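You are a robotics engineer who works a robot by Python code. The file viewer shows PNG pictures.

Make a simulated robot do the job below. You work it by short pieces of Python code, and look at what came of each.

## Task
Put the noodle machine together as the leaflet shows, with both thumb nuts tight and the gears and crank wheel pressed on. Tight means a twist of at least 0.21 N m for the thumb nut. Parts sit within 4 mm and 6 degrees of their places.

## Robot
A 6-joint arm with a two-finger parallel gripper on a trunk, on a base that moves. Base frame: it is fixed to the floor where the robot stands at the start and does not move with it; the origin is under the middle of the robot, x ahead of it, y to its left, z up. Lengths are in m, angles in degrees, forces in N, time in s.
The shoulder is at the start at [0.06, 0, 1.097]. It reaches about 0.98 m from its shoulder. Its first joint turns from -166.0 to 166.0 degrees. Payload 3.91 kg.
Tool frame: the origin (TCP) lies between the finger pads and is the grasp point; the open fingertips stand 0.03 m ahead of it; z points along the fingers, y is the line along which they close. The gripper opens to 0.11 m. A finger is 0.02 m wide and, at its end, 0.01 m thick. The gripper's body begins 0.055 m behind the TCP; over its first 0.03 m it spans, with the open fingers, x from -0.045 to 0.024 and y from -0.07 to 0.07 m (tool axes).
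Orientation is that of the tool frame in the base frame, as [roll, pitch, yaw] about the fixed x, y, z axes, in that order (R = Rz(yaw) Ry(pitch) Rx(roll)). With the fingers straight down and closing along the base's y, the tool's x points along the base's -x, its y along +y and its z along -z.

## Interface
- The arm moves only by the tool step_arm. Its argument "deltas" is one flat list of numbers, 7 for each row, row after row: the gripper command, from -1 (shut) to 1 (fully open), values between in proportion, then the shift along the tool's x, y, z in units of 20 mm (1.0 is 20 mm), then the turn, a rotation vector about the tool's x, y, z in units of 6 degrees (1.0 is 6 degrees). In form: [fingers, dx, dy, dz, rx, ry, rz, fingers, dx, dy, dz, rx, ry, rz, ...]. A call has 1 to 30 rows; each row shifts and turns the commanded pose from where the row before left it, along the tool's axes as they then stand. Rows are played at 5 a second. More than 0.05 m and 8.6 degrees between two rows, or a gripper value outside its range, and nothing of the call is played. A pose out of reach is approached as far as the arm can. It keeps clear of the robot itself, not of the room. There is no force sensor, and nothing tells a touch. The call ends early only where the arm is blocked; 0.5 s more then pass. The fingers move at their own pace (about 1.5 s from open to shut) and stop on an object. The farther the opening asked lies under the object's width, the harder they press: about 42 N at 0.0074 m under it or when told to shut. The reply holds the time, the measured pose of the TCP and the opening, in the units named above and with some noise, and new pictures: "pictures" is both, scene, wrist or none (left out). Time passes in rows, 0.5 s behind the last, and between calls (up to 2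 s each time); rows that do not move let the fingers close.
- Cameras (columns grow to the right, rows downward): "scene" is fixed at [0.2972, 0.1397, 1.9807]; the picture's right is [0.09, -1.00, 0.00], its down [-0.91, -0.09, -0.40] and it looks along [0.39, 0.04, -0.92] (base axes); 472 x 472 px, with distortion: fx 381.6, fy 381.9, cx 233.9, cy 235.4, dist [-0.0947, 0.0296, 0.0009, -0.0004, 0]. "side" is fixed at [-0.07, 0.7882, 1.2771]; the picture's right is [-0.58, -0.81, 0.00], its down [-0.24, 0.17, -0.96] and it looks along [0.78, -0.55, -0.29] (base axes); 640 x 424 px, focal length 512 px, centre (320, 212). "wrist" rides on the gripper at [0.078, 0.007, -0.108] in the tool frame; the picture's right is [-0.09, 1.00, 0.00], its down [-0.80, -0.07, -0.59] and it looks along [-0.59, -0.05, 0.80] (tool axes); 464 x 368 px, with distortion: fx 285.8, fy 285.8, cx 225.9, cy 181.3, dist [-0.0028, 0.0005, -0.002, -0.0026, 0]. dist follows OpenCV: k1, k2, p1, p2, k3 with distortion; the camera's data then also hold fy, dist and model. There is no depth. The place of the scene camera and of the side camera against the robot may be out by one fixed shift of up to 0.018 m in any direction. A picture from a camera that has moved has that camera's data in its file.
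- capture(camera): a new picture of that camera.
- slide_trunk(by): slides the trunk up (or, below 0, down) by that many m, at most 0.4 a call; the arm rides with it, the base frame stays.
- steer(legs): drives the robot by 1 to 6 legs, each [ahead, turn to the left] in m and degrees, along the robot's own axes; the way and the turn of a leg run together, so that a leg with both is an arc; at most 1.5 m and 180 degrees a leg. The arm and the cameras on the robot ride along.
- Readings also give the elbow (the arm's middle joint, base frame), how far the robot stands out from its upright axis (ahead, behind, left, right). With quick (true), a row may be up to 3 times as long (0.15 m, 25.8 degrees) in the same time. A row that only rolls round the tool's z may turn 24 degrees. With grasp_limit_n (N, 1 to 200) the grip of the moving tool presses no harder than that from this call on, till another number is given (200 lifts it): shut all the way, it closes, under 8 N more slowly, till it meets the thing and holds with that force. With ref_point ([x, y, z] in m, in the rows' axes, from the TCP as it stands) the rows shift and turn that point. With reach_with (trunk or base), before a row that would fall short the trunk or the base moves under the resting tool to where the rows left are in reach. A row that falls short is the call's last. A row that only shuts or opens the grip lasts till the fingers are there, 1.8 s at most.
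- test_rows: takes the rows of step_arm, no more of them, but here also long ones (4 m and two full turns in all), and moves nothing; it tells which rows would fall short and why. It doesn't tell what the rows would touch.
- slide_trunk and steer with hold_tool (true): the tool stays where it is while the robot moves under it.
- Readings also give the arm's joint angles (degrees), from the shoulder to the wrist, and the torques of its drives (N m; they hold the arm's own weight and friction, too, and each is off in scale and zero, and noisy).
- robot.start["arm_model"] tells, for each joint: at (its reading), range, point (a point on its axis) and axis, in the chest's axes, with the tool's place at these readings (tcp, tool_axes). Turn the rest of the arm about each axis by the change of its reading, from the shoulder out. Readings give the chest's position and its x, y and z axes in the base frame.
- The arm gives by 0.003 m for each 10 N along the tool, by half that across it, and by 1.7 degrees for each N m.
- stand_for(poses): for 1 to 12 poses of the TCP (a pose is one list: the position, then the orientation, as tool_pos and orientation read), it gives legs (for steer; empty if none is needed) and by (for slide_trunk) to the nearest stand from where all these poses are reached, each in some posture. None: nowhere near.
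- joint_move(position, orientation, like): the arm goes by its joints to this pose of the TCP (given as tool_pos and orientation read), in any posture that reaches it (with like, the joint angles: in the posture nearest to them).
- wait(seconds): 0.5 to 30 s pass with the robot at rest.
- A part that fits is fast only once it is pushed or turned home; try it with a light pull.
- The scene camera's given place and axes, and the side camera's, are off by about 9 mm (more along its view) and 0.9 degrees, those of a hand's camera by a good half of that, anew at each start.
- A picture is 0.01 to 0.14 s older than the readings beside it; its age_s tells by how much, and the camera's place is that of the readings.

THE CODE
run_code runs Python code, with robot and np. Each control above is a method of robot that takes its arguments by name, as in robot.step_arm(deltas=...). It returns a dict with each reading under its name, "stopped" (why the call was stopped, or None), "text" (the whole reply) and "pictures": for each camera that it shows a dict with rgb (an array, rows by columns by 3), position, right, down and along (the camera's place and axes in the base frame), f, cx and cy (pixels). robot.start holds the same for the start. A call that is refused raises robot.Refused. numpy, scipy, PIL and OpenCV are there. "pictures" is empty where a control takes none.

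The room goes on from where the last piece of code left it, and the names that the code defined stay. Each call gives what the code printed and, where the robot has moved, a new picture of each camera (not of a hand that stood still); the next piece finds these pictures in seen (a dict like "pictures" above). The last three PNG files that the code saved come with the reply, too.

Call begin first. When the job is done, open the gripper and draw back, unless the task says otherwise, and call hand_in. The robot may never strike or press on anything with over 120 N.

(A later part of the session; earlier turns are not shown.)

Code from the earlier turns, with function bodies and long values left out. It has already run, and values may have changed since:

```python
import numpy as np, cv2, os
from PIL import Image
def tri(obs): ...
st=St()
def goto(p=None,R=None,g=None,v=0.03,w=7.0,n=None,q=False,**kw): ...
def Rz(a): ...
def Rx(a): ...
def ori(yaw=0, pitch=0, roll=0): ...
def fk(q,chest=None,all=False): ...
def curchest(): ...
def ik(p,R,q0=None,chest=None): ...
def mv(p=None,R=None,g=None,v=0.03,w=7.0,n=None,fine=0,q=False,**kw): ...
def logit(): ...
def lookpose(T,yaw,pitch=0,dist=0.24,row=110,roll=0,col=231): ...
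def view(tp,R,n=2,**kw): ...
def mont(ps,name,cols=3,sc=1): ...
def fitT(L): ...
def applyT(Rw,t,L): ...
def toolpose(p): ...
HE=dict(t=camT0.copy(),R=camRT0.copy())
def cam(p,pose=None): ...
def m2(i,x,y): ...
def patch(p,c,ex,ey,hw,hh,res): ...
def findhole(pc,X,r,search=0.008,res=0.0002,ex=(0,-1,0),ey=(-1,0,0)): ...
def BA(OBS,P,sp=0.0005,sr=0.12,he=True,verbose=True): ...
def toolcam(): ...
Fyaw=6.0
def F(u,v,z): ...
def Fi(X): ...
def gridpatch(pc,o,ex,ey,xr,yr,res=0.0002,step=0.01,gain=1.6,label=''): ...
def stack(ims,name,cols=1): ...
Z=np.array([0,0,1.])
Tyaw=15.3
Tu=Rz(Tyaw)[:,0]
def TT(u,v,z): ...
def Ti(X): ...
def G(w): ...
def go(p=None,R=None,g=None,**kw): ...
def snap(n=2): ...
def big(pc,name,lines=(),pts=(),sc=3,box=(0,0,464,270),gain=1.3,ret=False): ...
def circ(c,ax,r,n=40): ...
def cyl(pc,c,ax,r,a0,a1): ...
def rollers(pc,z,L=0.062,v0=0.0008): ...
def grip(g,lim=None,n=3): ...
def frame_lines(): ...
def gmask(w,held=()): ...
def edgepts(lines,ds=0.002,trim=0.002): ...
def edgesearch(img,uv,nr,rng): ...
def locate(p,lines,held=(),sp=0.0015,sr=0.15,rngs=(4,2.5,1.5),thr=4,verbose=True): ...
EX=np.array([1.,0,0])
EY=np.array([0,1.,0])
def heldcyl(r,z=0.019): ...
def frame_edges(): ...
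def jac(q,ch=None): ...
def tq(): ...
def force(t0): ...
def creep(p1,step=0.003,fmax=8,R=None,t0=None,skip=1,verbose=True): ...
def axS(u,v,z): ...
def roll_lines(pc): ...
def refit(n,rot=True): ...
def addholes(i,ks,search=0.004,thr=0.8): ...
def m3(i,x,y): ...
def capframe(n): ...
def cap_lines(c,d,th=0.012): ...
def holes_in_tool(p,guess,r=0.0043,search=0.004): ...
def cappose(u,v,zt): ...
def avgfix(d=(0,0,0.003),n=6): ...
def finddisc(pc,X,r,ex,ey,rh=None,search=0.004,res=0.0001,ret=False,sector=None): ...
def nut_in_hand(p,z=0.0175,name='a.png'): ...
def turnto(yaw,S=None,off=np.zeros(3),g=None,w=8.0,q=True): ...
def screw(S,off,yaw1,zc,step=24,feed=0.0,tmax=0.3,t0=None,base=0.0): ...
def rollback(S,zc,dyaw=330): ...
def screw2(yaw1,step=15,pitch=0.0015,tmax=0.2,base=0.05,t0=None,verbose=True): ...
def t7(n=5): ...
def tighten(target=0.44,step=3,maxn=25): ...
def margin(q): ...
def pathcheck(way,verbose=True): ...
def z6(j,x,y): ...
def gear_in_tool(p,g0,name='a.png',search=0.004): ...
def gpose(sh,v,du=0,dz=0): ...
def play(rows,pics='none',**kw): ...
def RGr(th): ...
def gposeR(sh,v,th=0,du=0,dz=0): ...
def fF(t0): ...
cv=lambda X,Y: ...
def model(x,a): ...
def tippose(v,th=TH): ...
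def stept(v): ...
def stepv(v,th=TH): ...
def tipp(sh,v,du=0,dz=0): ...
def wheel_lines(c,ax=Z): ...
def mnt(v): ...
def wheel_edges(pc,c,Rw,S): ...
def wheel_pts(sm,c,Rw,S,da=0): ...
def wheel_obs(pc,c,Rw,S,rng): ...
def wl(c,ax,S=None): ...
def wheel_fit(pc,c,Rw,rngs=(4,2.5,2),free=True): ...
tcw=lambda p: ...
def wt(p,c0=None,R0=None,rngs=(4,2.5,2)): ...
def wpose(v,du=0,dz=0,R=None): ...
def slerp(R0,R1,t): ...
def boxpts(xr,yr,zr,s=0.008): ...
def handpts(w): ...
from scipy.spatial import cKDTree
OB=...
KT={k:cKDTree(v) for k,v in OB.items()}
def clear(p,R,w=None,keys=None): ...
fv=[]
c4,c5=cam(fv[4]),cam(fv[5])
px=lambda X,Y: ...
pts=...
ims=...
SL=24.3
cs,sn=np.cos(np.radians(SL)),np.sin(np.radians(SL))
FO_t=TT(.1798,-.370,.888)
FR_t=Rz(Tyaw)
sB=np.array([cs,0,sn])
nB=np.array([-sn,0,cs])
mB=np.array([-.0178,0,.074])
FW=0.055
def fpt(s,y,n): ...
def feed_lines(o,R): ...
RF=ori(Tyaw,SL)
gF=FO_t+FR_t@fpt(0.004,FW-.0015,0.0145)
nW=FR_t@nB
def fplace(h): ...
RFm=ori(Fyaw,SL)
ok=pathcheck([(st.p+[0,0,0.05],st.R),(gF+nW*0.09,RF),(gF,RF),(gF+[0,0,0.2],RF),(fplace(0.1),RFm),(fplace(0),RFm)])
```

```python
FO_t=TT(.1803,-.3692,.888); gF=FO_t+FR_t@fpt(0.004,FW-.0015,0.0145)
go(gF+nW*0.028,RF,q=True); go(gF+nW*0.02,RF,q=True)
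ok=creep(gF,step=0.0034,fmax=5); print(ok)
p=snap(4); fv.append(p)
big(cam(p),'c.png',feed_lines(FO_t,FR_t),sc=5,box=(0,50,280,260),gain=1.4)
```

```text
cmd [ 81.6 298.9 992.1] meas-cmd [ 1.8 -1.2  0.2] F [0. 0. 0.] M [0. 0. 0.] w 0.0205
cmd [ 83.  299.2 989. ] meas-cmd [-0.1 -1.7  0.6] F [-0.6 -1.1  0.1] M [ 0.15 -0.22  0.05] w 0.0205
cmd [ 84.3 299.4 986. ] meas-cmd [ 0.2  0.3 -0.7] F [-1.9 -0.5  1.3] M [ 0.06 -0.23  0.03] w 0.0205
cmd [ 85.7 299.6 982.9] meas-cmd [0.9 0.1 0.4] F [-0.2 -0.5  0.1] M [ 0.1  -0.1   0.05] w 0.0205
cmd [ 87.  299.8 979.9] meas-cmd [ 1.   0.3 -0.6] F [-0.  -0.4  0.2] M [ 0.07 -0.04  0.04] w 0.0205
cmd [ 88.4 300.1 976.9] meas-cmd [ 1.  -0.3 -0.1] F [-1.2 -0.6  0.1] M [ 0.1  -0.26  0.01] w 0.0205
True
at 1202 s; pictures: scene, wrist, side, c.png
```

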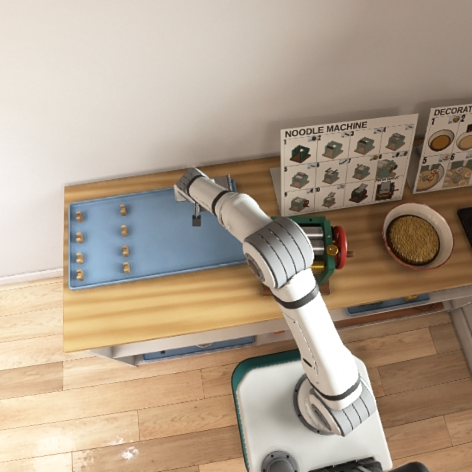

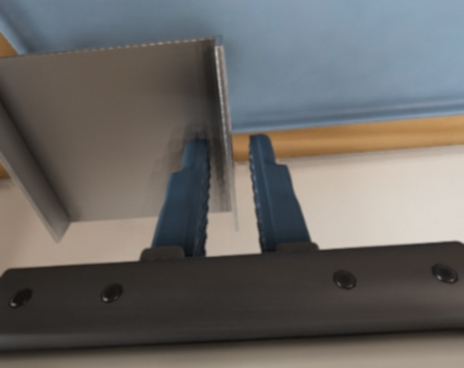

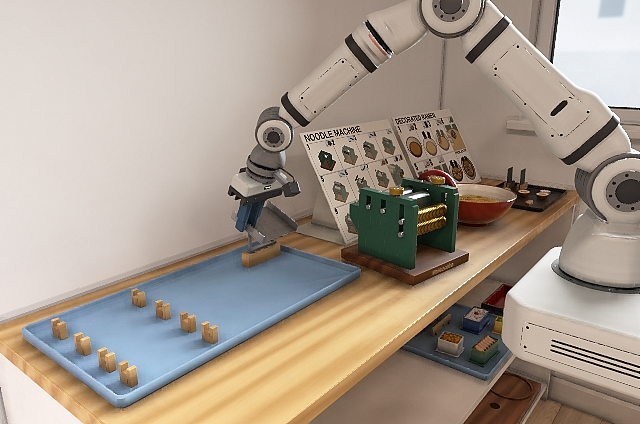

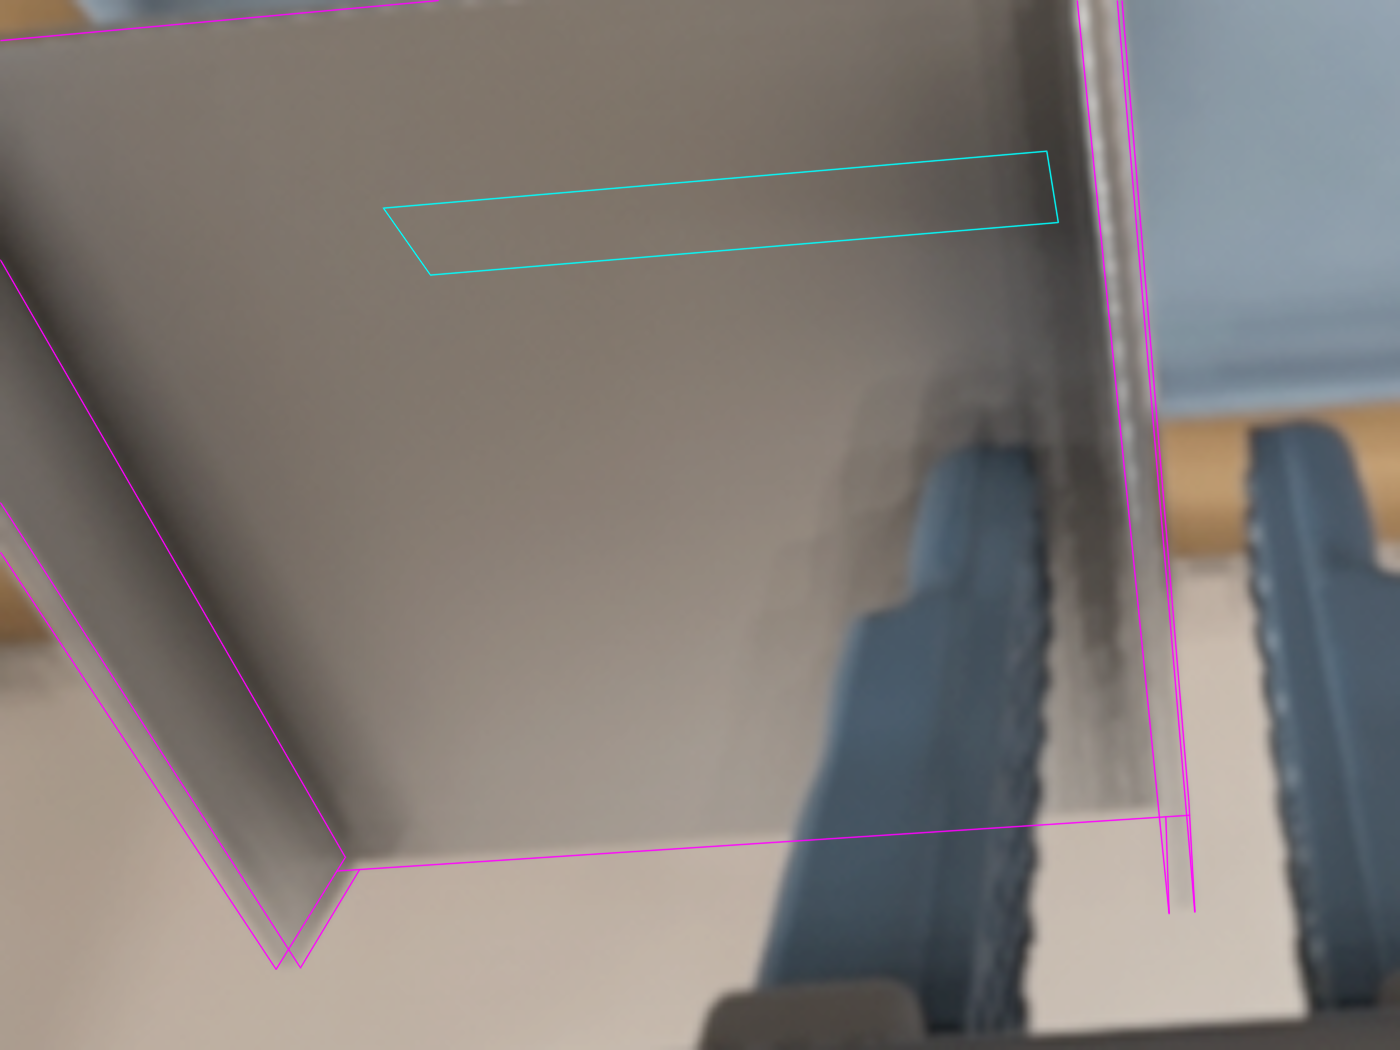

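```python
t0=tq()
grip(G(0.008),n=4); grip(-1,lim=200,n=4); print('F',np.round(force(t0),1))
pG=snap(4); pg0=st.p.copy()
for dz in(0.002,0.005,0.009,0.014,0.02,0.026,0.032):
    go(pg0+[0,0,dz],n=1,q=True); f=force(t0); print(dz,'lag',np.round((st.mp-st.p)*1e3,1),'F',np.round(f,1),st.last['width'])
    if abs(f[2])>10: break
pL=snap(4)
sd=robot.capture(camera='side')['pictures']['side']
Image.fromarray(cv2.resize(np.asarray(sd['rgb'])[170:290,210:330],None,fx=7,fy=7,interpolation=cv2.INTER_CUBIC)).save('d.png')
stack([big(cam(i),None,sc=3,box=(0,0,280,260),gain=1.4,ret=True) for i in(pG,pL)],'c.png',2)
```

```text
t 1202.9 pos [0.8394, 0.3163, 0.9766] ori [-180.0, 24.2, -164.6] w 0.0089 err mm [ 1.1 -0.1 -0.3] deg [-0.   0.1  0.1] stop None
t 1204.1 pos [0.8395, 0.3164, 0.9764] ori [-180.0, 24.2, -164.6] w 0.0025 err mm [ 1.2  0.  -0.5] deg [-0.   0.1  0.1] stop None
F [-0.9 -1.   0.3  0.2  0.1  0.1]
0.002 lag [ 1.4 -0.4 -1.6] F [-0.5 -1.7  2.8  0.1  0.   0.1] 0.0025
0.005 lag [ 0.6 -1.1 -0.5] F [-1.4 -0.7  2.7 -0.  -0.1  0. ] 0.0025
0.009 lag [ 0.6  0.3 -1.1] F [-1.6 -1.1  2.7  0.  -0.   0. ] 0.0025
0.014 lag [ 2.2 -0.8 -0.8] F [ 0.5  0.7  2.2 -0.2  0.3  0.1] 0.0025
0.02 lag [1.8 1.9 0. ] F [ 0.2  0.1  2.6 -0.1  0.3  0.1] 0.0025
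0.026 lag [ 0.9 -1.3  0.1] F [ 0.4 -0.1  2.  -0.1  0.1  0.1] 0.0025
0.032 lag [ 1.6 -0.3 -1.8] F [-0.3 -0.9  2.2  0.  -0.1  0.1] 0.0025
at 1208 s; pictures: scene, wrist, side, d.png, c.png
```

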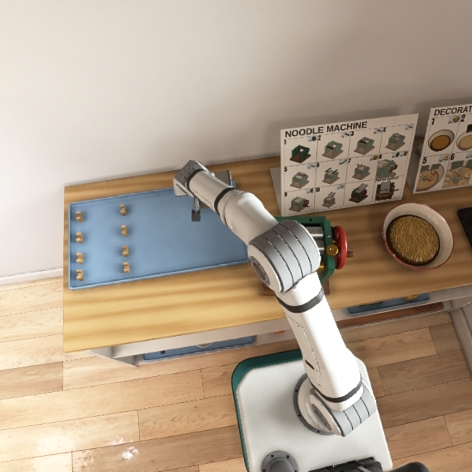

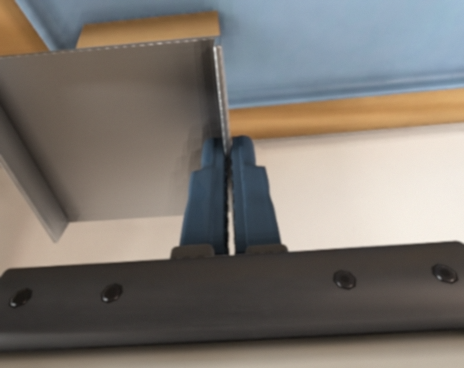

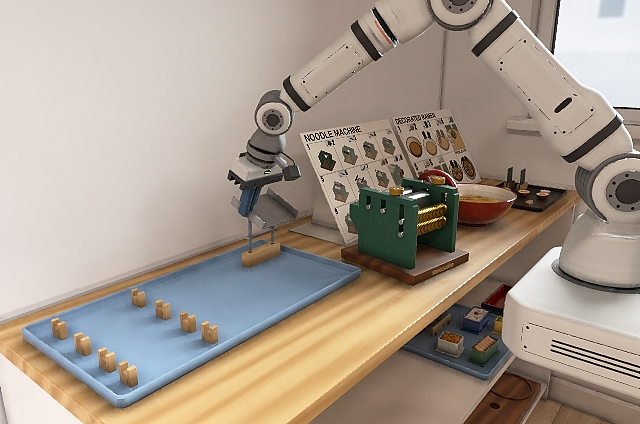

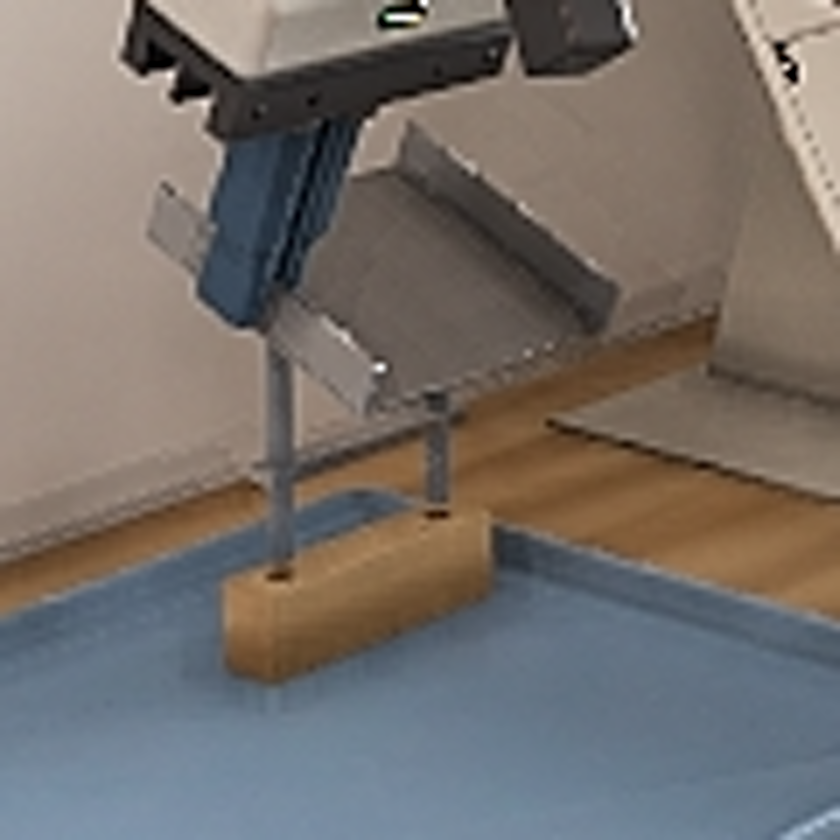

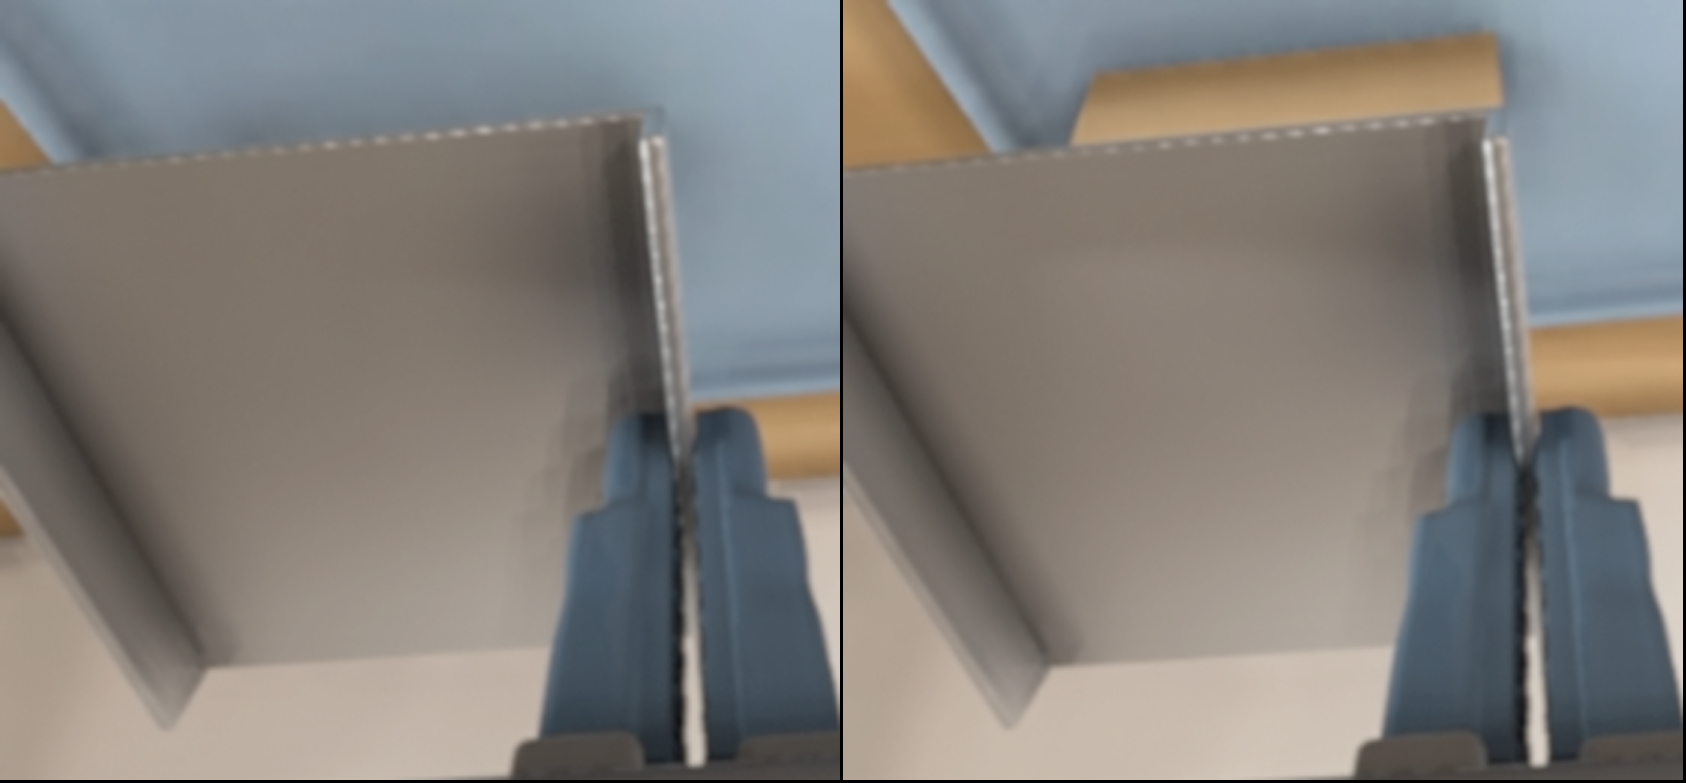

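```python
def holes_tool(p,h,search=0.005):
    """holes in an upright frame fixed to the tool (x back,y left,z up; origin TCP), plane h below the seated level"""
    Ru=ori(0,SL); tc=toolcam(); M=Ru@HE['R']; uc=dict(tc,rgb=p['rgb'],position=Ru@HE['t'],right=M[:,0],down=M[:,1],along=M[:,2])
    o=-fpt(0.004,FW-.0015,0.0145)-[0,0,h]; res=[]
    for sg in(1,-1):
        X,s_=findhole(uc,o+[0,sg*.035,0],0.0043,search=search,res=0.0001); X2=finddisc(uc,X,0.0043,EX,EY)[0]; res.append(((X+X2)/2-o,s_))
    a,b=res[0][0],res[1][0]
    print('h',round(h*1e3),'mid',np.round((a+b)[:2]/2*1e3,2),'yaw',round(np.degrees(np.arctan2(-(a-b)[0],(a-b)[1])),2),'sep',round(np.linalg.norm(a-b)*1e3,2),'score',round(res[0][1],2),round(res[1][1],2))
    return (a+b)/2,np.degrees(np.arctan2(-(a-b)[0],(a-b)[1])),uc,[circ(o+a,Z,.0043),circ(o+b,Z,.0043)]
ref=[];ims=[]
for h_ in(0.05,0.065,0.075,0.085,0.095):
    go(pg0+[0,0,h_],n=2,q=True)
    if h_>0.06:
        p=snap(4); m,yw,uc,ln=holes_tool(p,h_); ref.append((h_,m,yw,p)); ims.append(big(uc,None,ln,sc=4,box=(70,0,270,70),ret=True))
stack(ims,'c.png',2)
```

```text
h 65 mid [-0.25 -1.13] yaw 0.5 sep 69.91 score 0.98 0.98
h 75 mid [-0.6  -0.84] yaw 0.45 sep 70.14 score 0.99 0.98
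h 85 mid [-0.04 -0.53] yaw 0.42 sep 69.95 score 0.98 0.98
h 95 mid [0.01 0.08] yaw 0.9 sep 69.96 score 0.4 0.98
at 1212 s; pictures: scene, wrist, side, c.png
```

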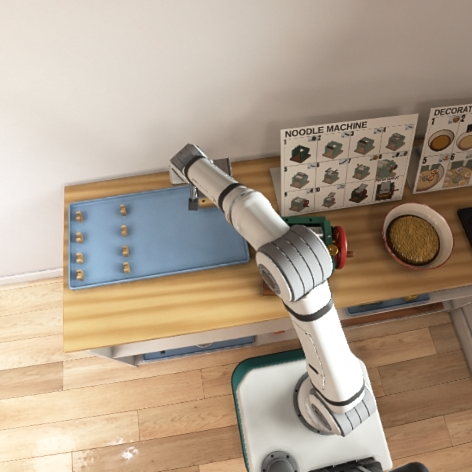

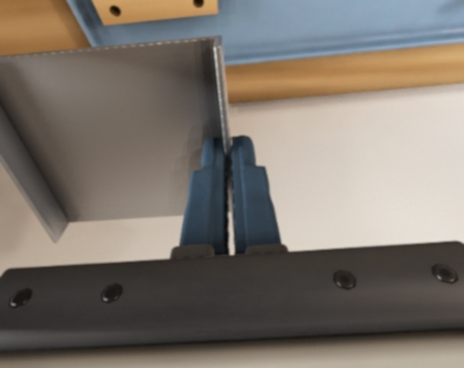

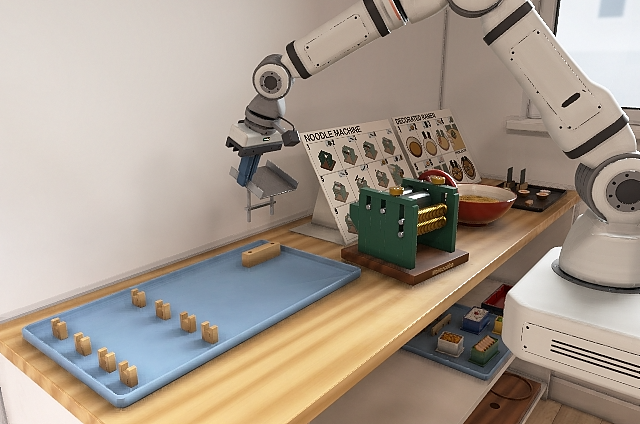

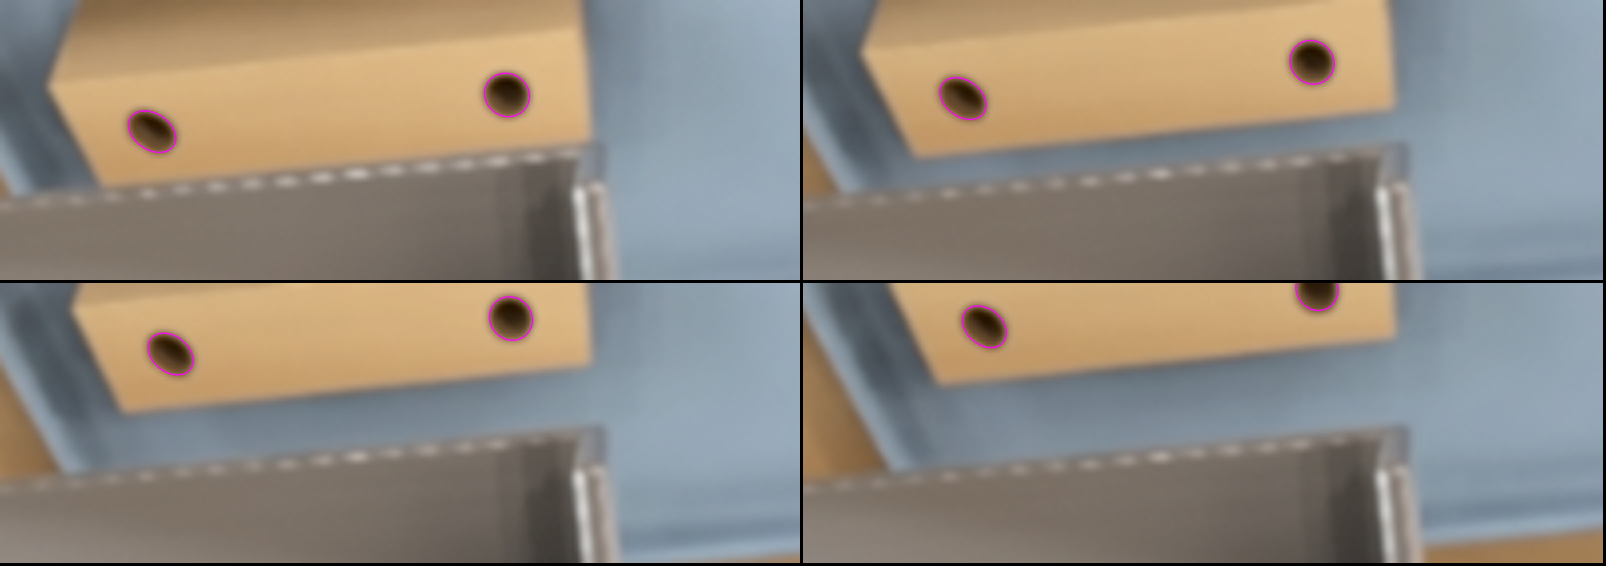

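```python
way=[(np.r_[st.p[:2]-[0.02,0],fplace(0.125)[2]],RF),(fplace(0.125),RFm),(fplace(0.1),RFm)]
ok=pathcheck(way+[(fplace(0),RFm)])
if ok:
    for p_,R_ in way: go(p_,R_,v=0.02,q=True)
    for h_ in(0.095,0.09,0.085): go(fplace(h_),RFm,n=1,q=True)
    refit(5)
    ims=[];cur=[]
    for h_ in(0.085,0.075,0.065):
        go(fplace(h_),RFm,n=2,q=True); p=snap(4); m,yw,uc,ln=holes_tool(p,h_); cur.append((h_,m,yw,p)); ims.append(big(uc,None,ln,sc=4,box=(70,0,270,70),ret=True,gain=1.7))
    stack(ims,'c.png',2)
```

```text
q [-25.  26.   0.  78. -13.  54.  32.]
q [ -5.   0.   0. 113.  -9.  43.  20.]
q [ -5.   2.   0. 116.  -9.  39.  21.]
q [ -5.   9.   0. 124. -15.  24.  27.]
max ik err 0.00, min joint margin 23, J6 24..54, axis-to-bowl 0.363
rot [ 0.0109 -0.104  -0.2   ] shift [1.9038 0.6279 1.2586] rms mm [0.4072 0.7254 0.5671] deg [0. 0. 0.]
h 85 mid [ 0.47 -0.53] yaw 0.19 sep 69.99 score 0.99 0.98
h 75 mid [ 0.69 -0.68] yaw 0.17 sep 69.77 score 0.99 0.98
h 65 mid [ 1.85 -1.08] yaw 0.09 sep 70.35 score 0.99 0.97
at 1222 s; pictures: scene, wrist, side, c.png
```

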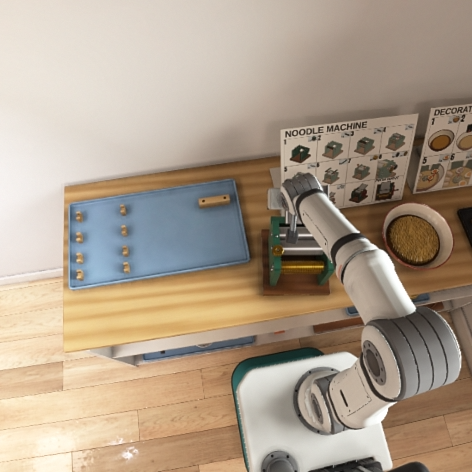

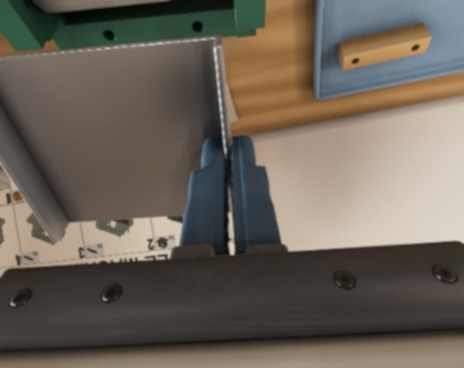

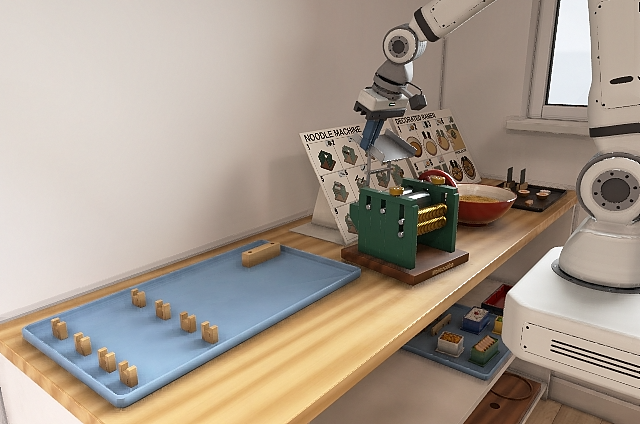

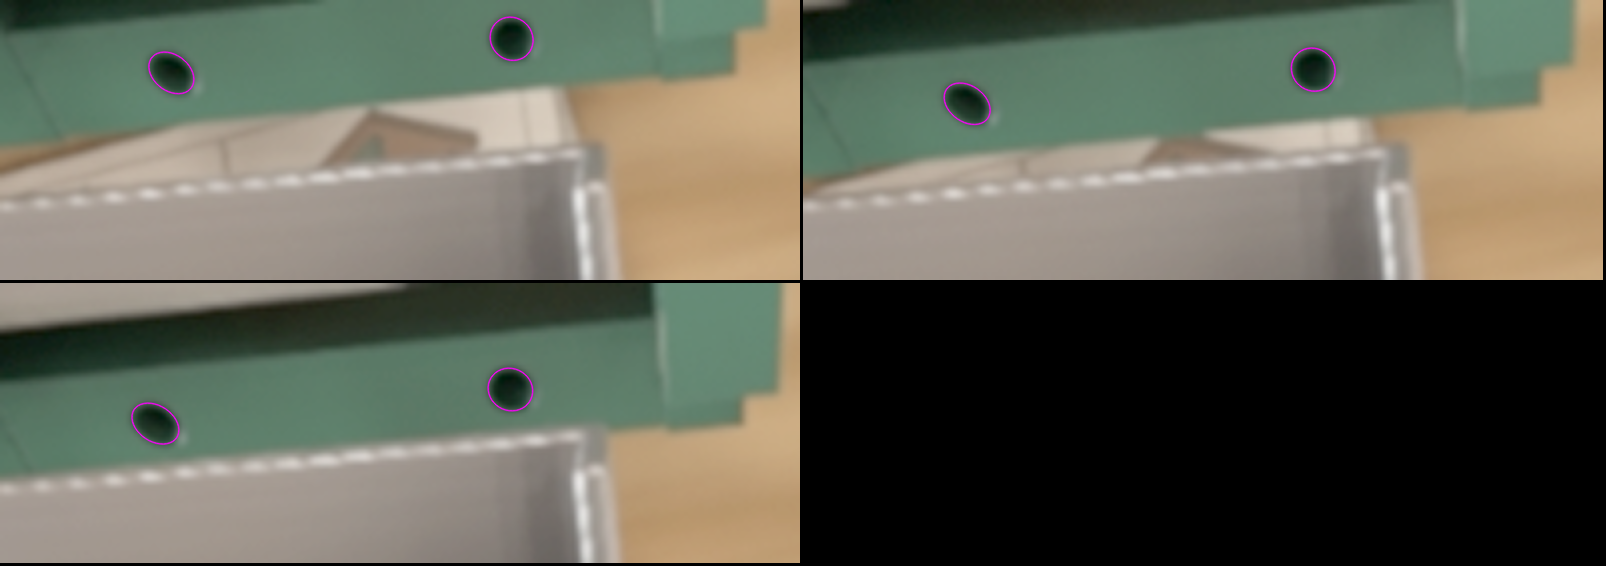

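```python
def fplace2(h,du=0.0014,dv=0.0,dy=-0.3): return F(du,dv,.980+h)+Rz(Fyaw+dy)@fpt(0.004,FW-.0015,0.0145)
RF2=ori(Fyaw-0.3,SL)
go(fplace2(0.068),RF2,n=2,q=True); go(fplace2(0.063),RF2,n=2,q=True); p=snap(4); holes_tool(p,0.063)
go(fplace2(0.05),RF2,q=True); go(fplace2(0.04),RF2,q=True)
ok=creep(fplace2(0.016),step=0.002,fmax=4.5); print(ok)
sd=robot.capture(camera='side')['pictures']['side']
Image.fromarray(cv2.resize(np.asarray(sd['rgb'])[130:240,330:440],None,fx=7,fy=7,interpolation=cv2.INTER_CUBIC)).save('d.png')
```

```text
h 63 mid [-0.38 -0.98] yaw 0.14 sep 69.89 score 0.99 0.98
cmd [ -18.4   53.6 1106.9] meas-cmd [-1.9  0.5 -0.8] F [0. 0. 0.] M [0. 0. 0.] w 0.0025
cmd [ -18.4   53.6 1104.9] meas-cmd [-1.1  0.6 -0.9] F [ 1.5 -0.1 -0.1] M [-0.04  0.16 -0.02] w 0.0025
cmd [ -18.4   53.6 1102.9] meas-cmd [ 0.2  0.8 -1.6] F [-0.1  0.   0.1] M [ 0.05 -0.02  0.03] w 0.0025
cmd [ -18.4   53.6 1100.9] meas-cmd [-0.4  1.  -1.2] F [ 0.8 -0.5  1.2] M [0.09 0.29 0.08] w 0.0025
cmd [ -18.4   53.6 1098.9] meas-cmd [-0.8  0.5 -1.2] F [ 0.5 -0.9 -0.1] M [0.23 0.04 0.11] w 0.0025
cmd [ -18.4   53.6 1096.9] meas-cmd [-1.4  1.4 -2. ] F [-1.5 -0.3  1.5] M [ 0.07 -0.14  0.06] w 0.0025
cmd [ -18.4   53.6 1094.9] meas-cmd [-0.4  1.3 -0.1] F [-0.8  0.2  0. ] M [ 0.02 -0.05 -0.01] w 0.0025
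cmd [ -18.4   53.6 1092.9] meas-cmd [-1.3  2.1 -0.5] F [-1.   0.2 -0.2] M [ 0.01 -0.13 -0.  ] w 0.0025
cmd [ -18.4   53.6 1090.9] meas-cmd [-1.6  0.5 -1.4] F [-1.7  0.2  1.1] M [ 0.09 -0.19  0.03] w 0.0025
cmd [ -18.4   53.6 1088.9] meas-cmd [-1.1  0.7  0.1] F [-1.1 -0.1  0.2] M [ 0.2  -0.09  0.09] w 0.0025
cmd [ -18.4   53.6 1086.9] meas-cmd [-1.6  1.9 -0.7] F [-0.3  0.3 -0.4] M [0.23 0.11 0.04] w 0.0025
cmd [ -18.4   53.6 1084.9] meas-cmd [-1.5  1.9 -1.2] F [-0.8  0.3  0.1] M [0.17 0.   0.12] w 0.0025
True
at 1231 s; pictures: scene, wrist, side, d.png
```

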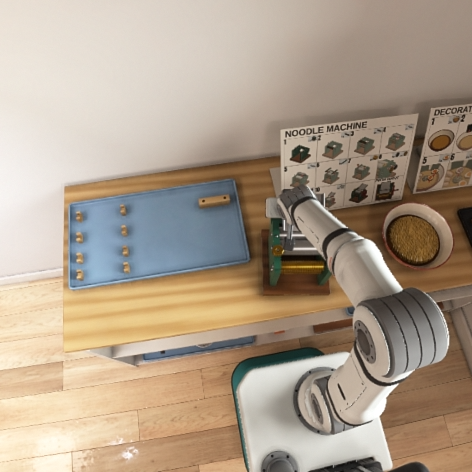

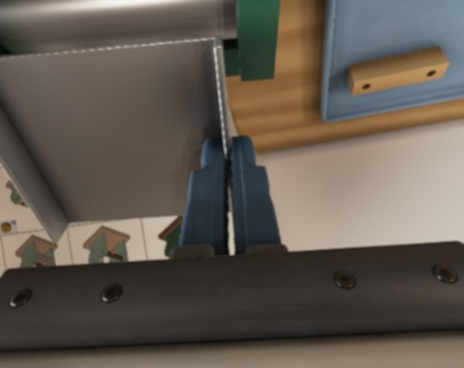

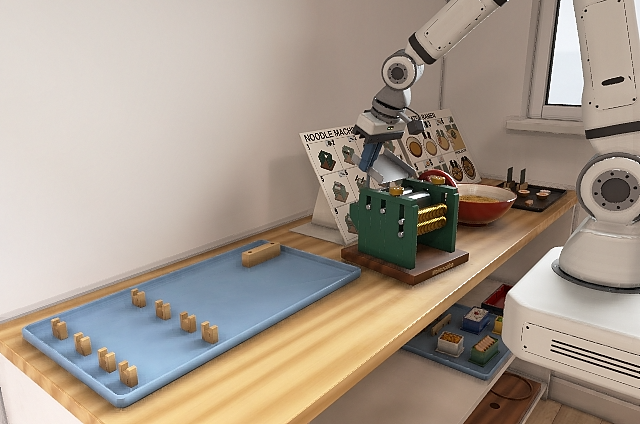

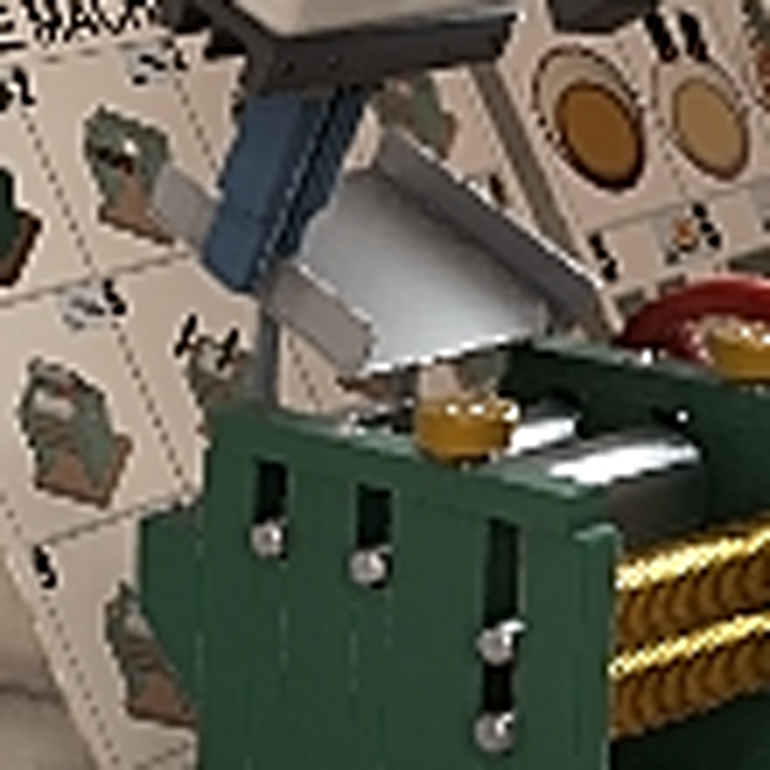

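```python
t0=st.t0; p0=st.p.copy(); seated=False
for h_ in np.arange(0.014,-0.0075,-0.002):
    goto(fplace2(h_),RF2,n=1,q=True); f=fF(t0); hm=st.mp[2]-fplace2(0)[2]
    print('h cmd %.1f meas %.1f'%(h_*1e3,hm*1e3),'F',np.round(f,1),st.last['width'])
    if f[2]<-7: seated=True; break
p=snap(3)
stack([big(cam(i),None,sc=3,box=(0,0,290,260),gain=1.4,ret=True) for i in(pG,p)],'c.png',2)
```

```text
h cmd 14.0 meas 13.2 F [-1.1  0.4  0.8] 0.0025
h cmd 12.0 meas 12.4 F [-1.3  0.5  0.5] 0.0025
h cmd 10.0 meas 8.9 F [ 0.3 -1.5  0.8] 0.0025
h cmd 8.0 meas 7.8 F [-0.1 -1.4  1.1] 0.0025
h cmd 6.0 meas 6.0 F [ 0.4 -0.4  0.5] 0.0025
h cmd 4.0 meas 2.5 F [-0.6 -0.3  0.9] 0.0025
h cmd 2.0 meas 1.4 F [-0.7  0.   1.1] 0.0025
h cmd 0.0 meas -0.7 F [-2.5  0.1  0.5] 0.0025
h cmd -2.0 meas -0.7 F [-1.1  0.7 -4.7] 0.0025
h cmd -4.0 meas 0.1 F [-3.   0.1 -6.8] 0.0025
h cmd -6.0 meas 0.0 F [ -0.4   0.7 -13.1] 0.0025
at 1236 s; pictures: scene, wrist, side, c.png
```

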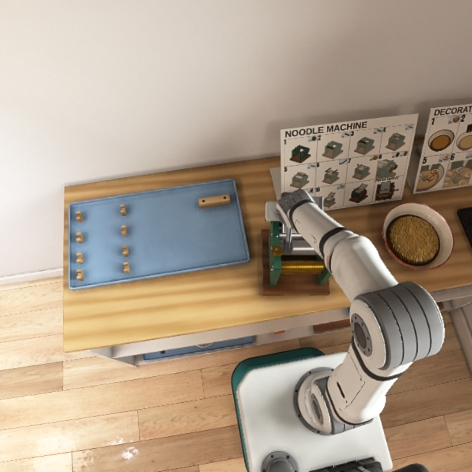

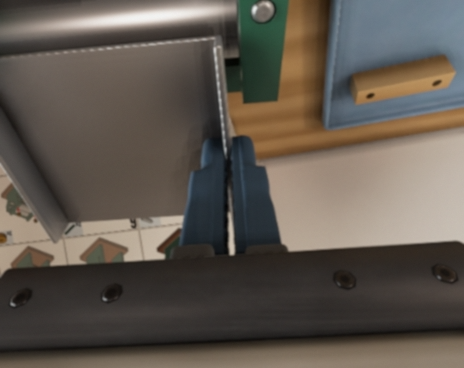

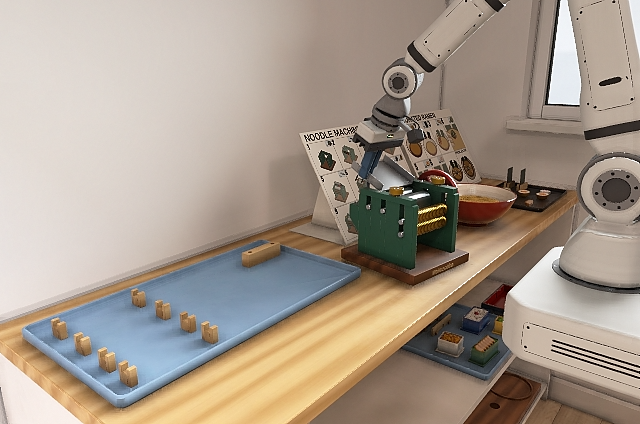

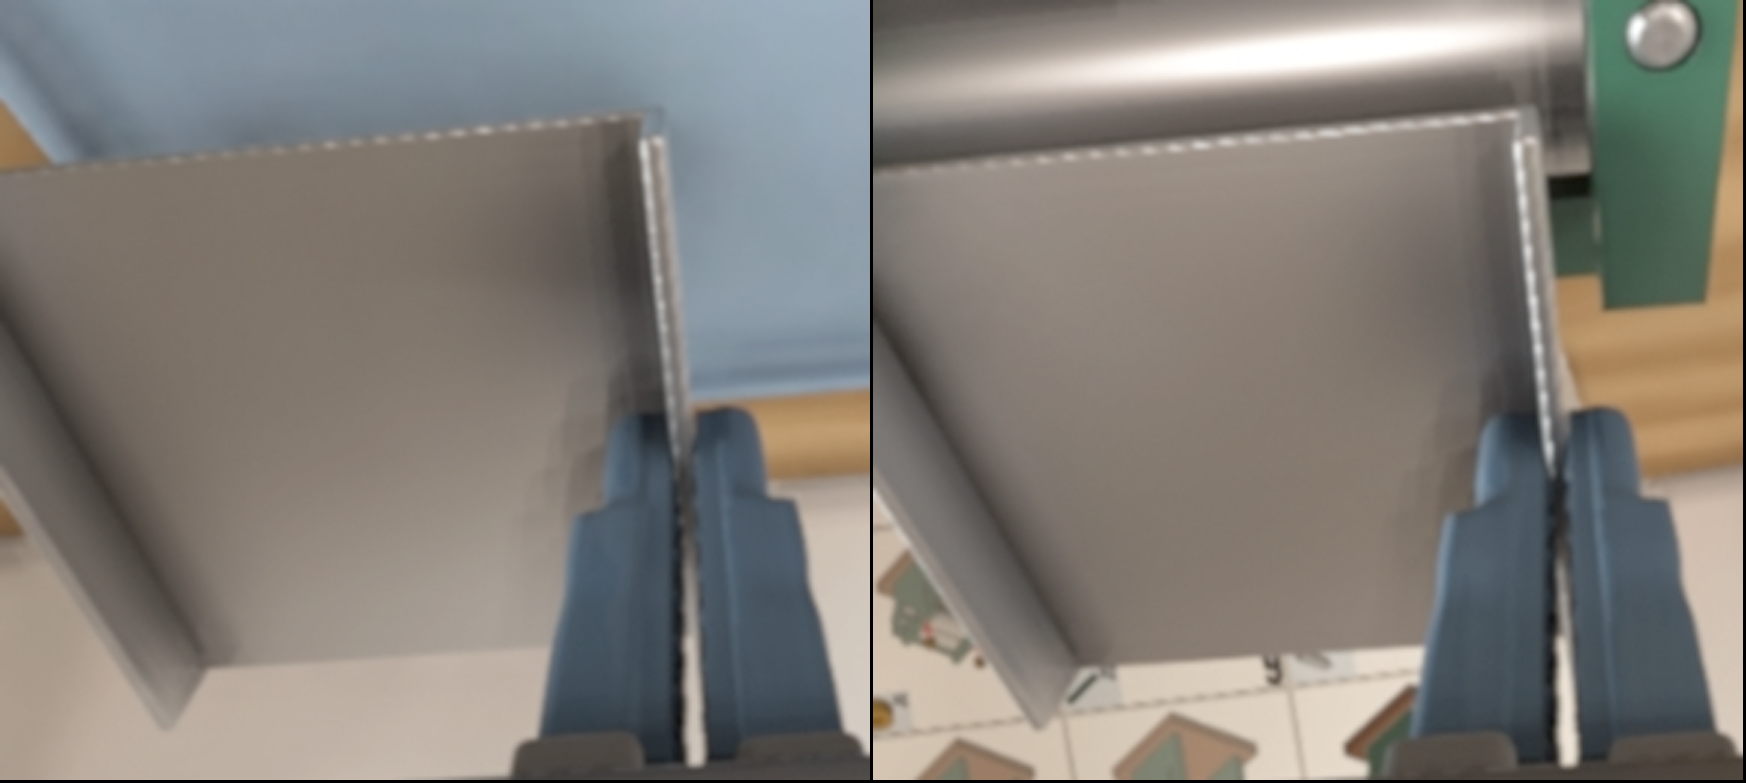

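```python
go(fplace2(-0.0005),RF2,n=2,q=True); print(np.round(fF(t0),1))
grip(G(0.02),n=4)
p=snap(3); pRel=p
nM=Rz(Fyaw)@nB
for h_ in(0.008,0.018,0.03,0.05,0.08): go(fplace2(0)+nM*h_,RF2,q=True)
refit(5,rot=False)
p1=snap(3)
FO_m=F(0,0,.980); FR_m=Rz(Fyaw)
OB['feed']=np.array([FO_m+FR_m@fpt(s,y,n) for s in np.linspace(-.05,.05,15) for y in np.linspace(-.055,.055,15) for n in(0,-.019)]); KT['feed']=cKDTree(OB['feed'])
T=F(0,.04,1.0)
LL=[lookpose(T,-84,45,dist=0.26,row=70),lookpose(T,-100,45,dist=0.26,row=70)]
for L in LL: print(np.round(L[0],3),clear(*L,w=0.08))
pathcheck([(LL[0][0]+[0,0,0.06],ori(-40,25))]+LL)
stack([big(cam(i),None,feed_lines(FO_m,FR_m),sc=3,box=(0,0,290,260),gain=1.4,ret=True) for i in(pRel,p1)],'c.png',2)
```

```text
[-1.4 -1.   0.4]
t 1237.9 pos [0.7575, 0.0618, 1.0698] ori [-179.7, 24.3, -174.0] w 0.0204 err mm [-0.3  1.7  1.4] deg [-0.3 -0.   0.2] stop None
shift [-1.652   0.7283 -0.1456]
[0.763 0.147 1.112] {'feed': 0.061, 'frame': 0.062, 'zmin': 1.083}
[0.791 0.147 1.112] {'feed': 0.056, 'frame': 0.068, 'zmin': 1.083}
q [-20.  14.   0.  99. -27.  63.  88.]
q [-24.  32.   0.  88. -36.  89. 135.]
q [-20.  40.   0.  75. -30. 100. 140.]
max ik err 0.00, min joint margin 15, J6 38..100, axis-to-bowl 0.423
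at 1241 s; pictures: scene, wrist, side, c.png
```

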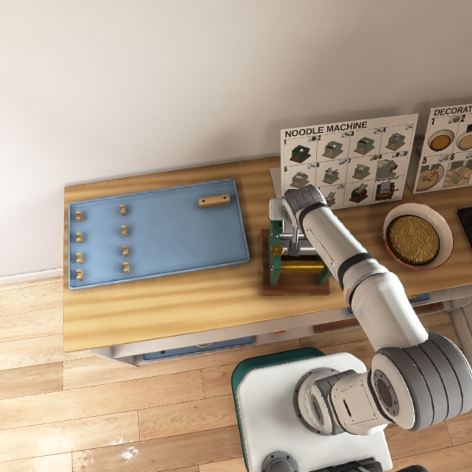

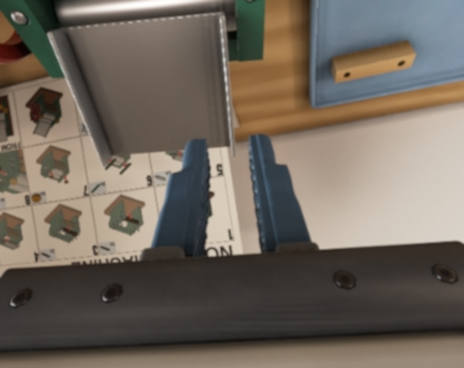

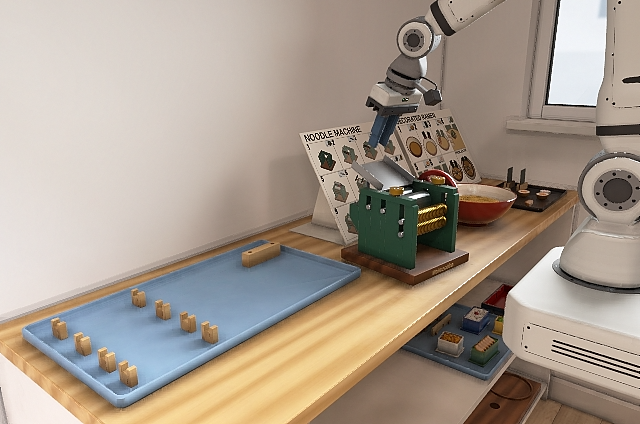

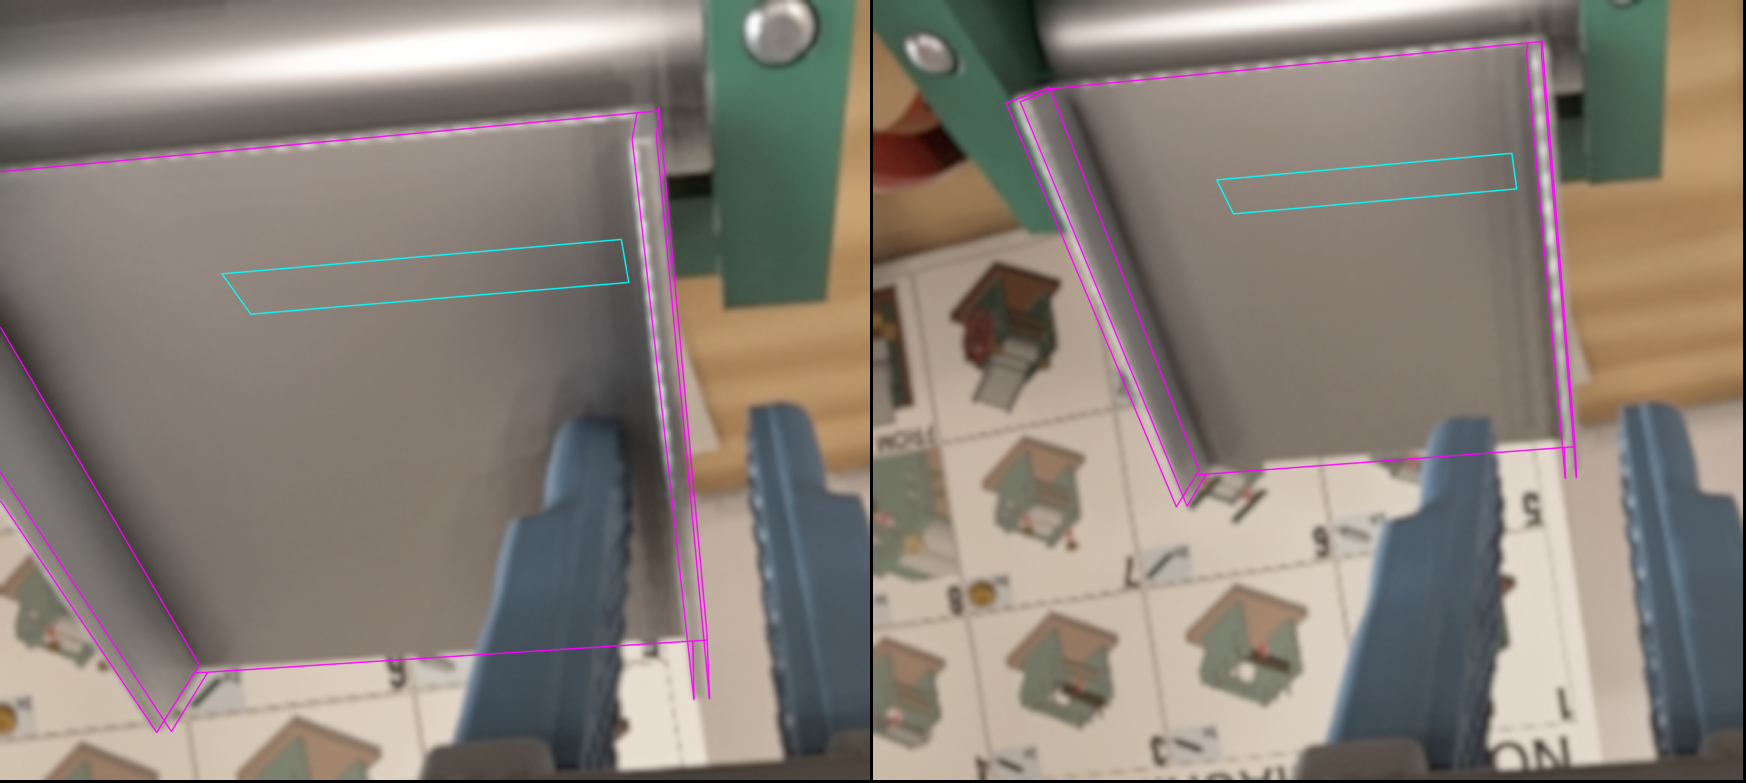

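```python
go(LL[0][0]+[0,0,0.06],ori(-40,25),g=G(0.09),q=True)
iv=[]
go(LL[0][0]+[0,0,0.02],LL[0][1],q=True); go(LL[0][0],LL[0][1],q=True); refit(2,rot=False); iv.append(snap(4))
L=lookpose(F(-.07,.06,1.0),-84,50,dist=0.30,row=80); print(clear(*L,w=0.09))
if pathcheck([L]): go(*L,q=True); iv.append(snap(4))
big(cam(iv[0]),'c.png',feed_lines(FO_m,FR_m),sc=5,box=(90,0,340,180),gain=1.6)
big(cam(iv[-1]),'d.png',sc=5,box=(90,0,370,190),gain=1.6)
```

```text
shift [ 1.9363  0.6702 -0.2301]
{'feed': 0.131, 'frame': 0.114, 'zmin': 1.084}
q [-35.  33.   0.  89. -33.  97. 143.]
max ik err 0.00, min joint margin 18, J6 92..97, axis-to-bowl 0.512
at 1247 s; pictures: scene, wrist, side, c.png, d.png
```

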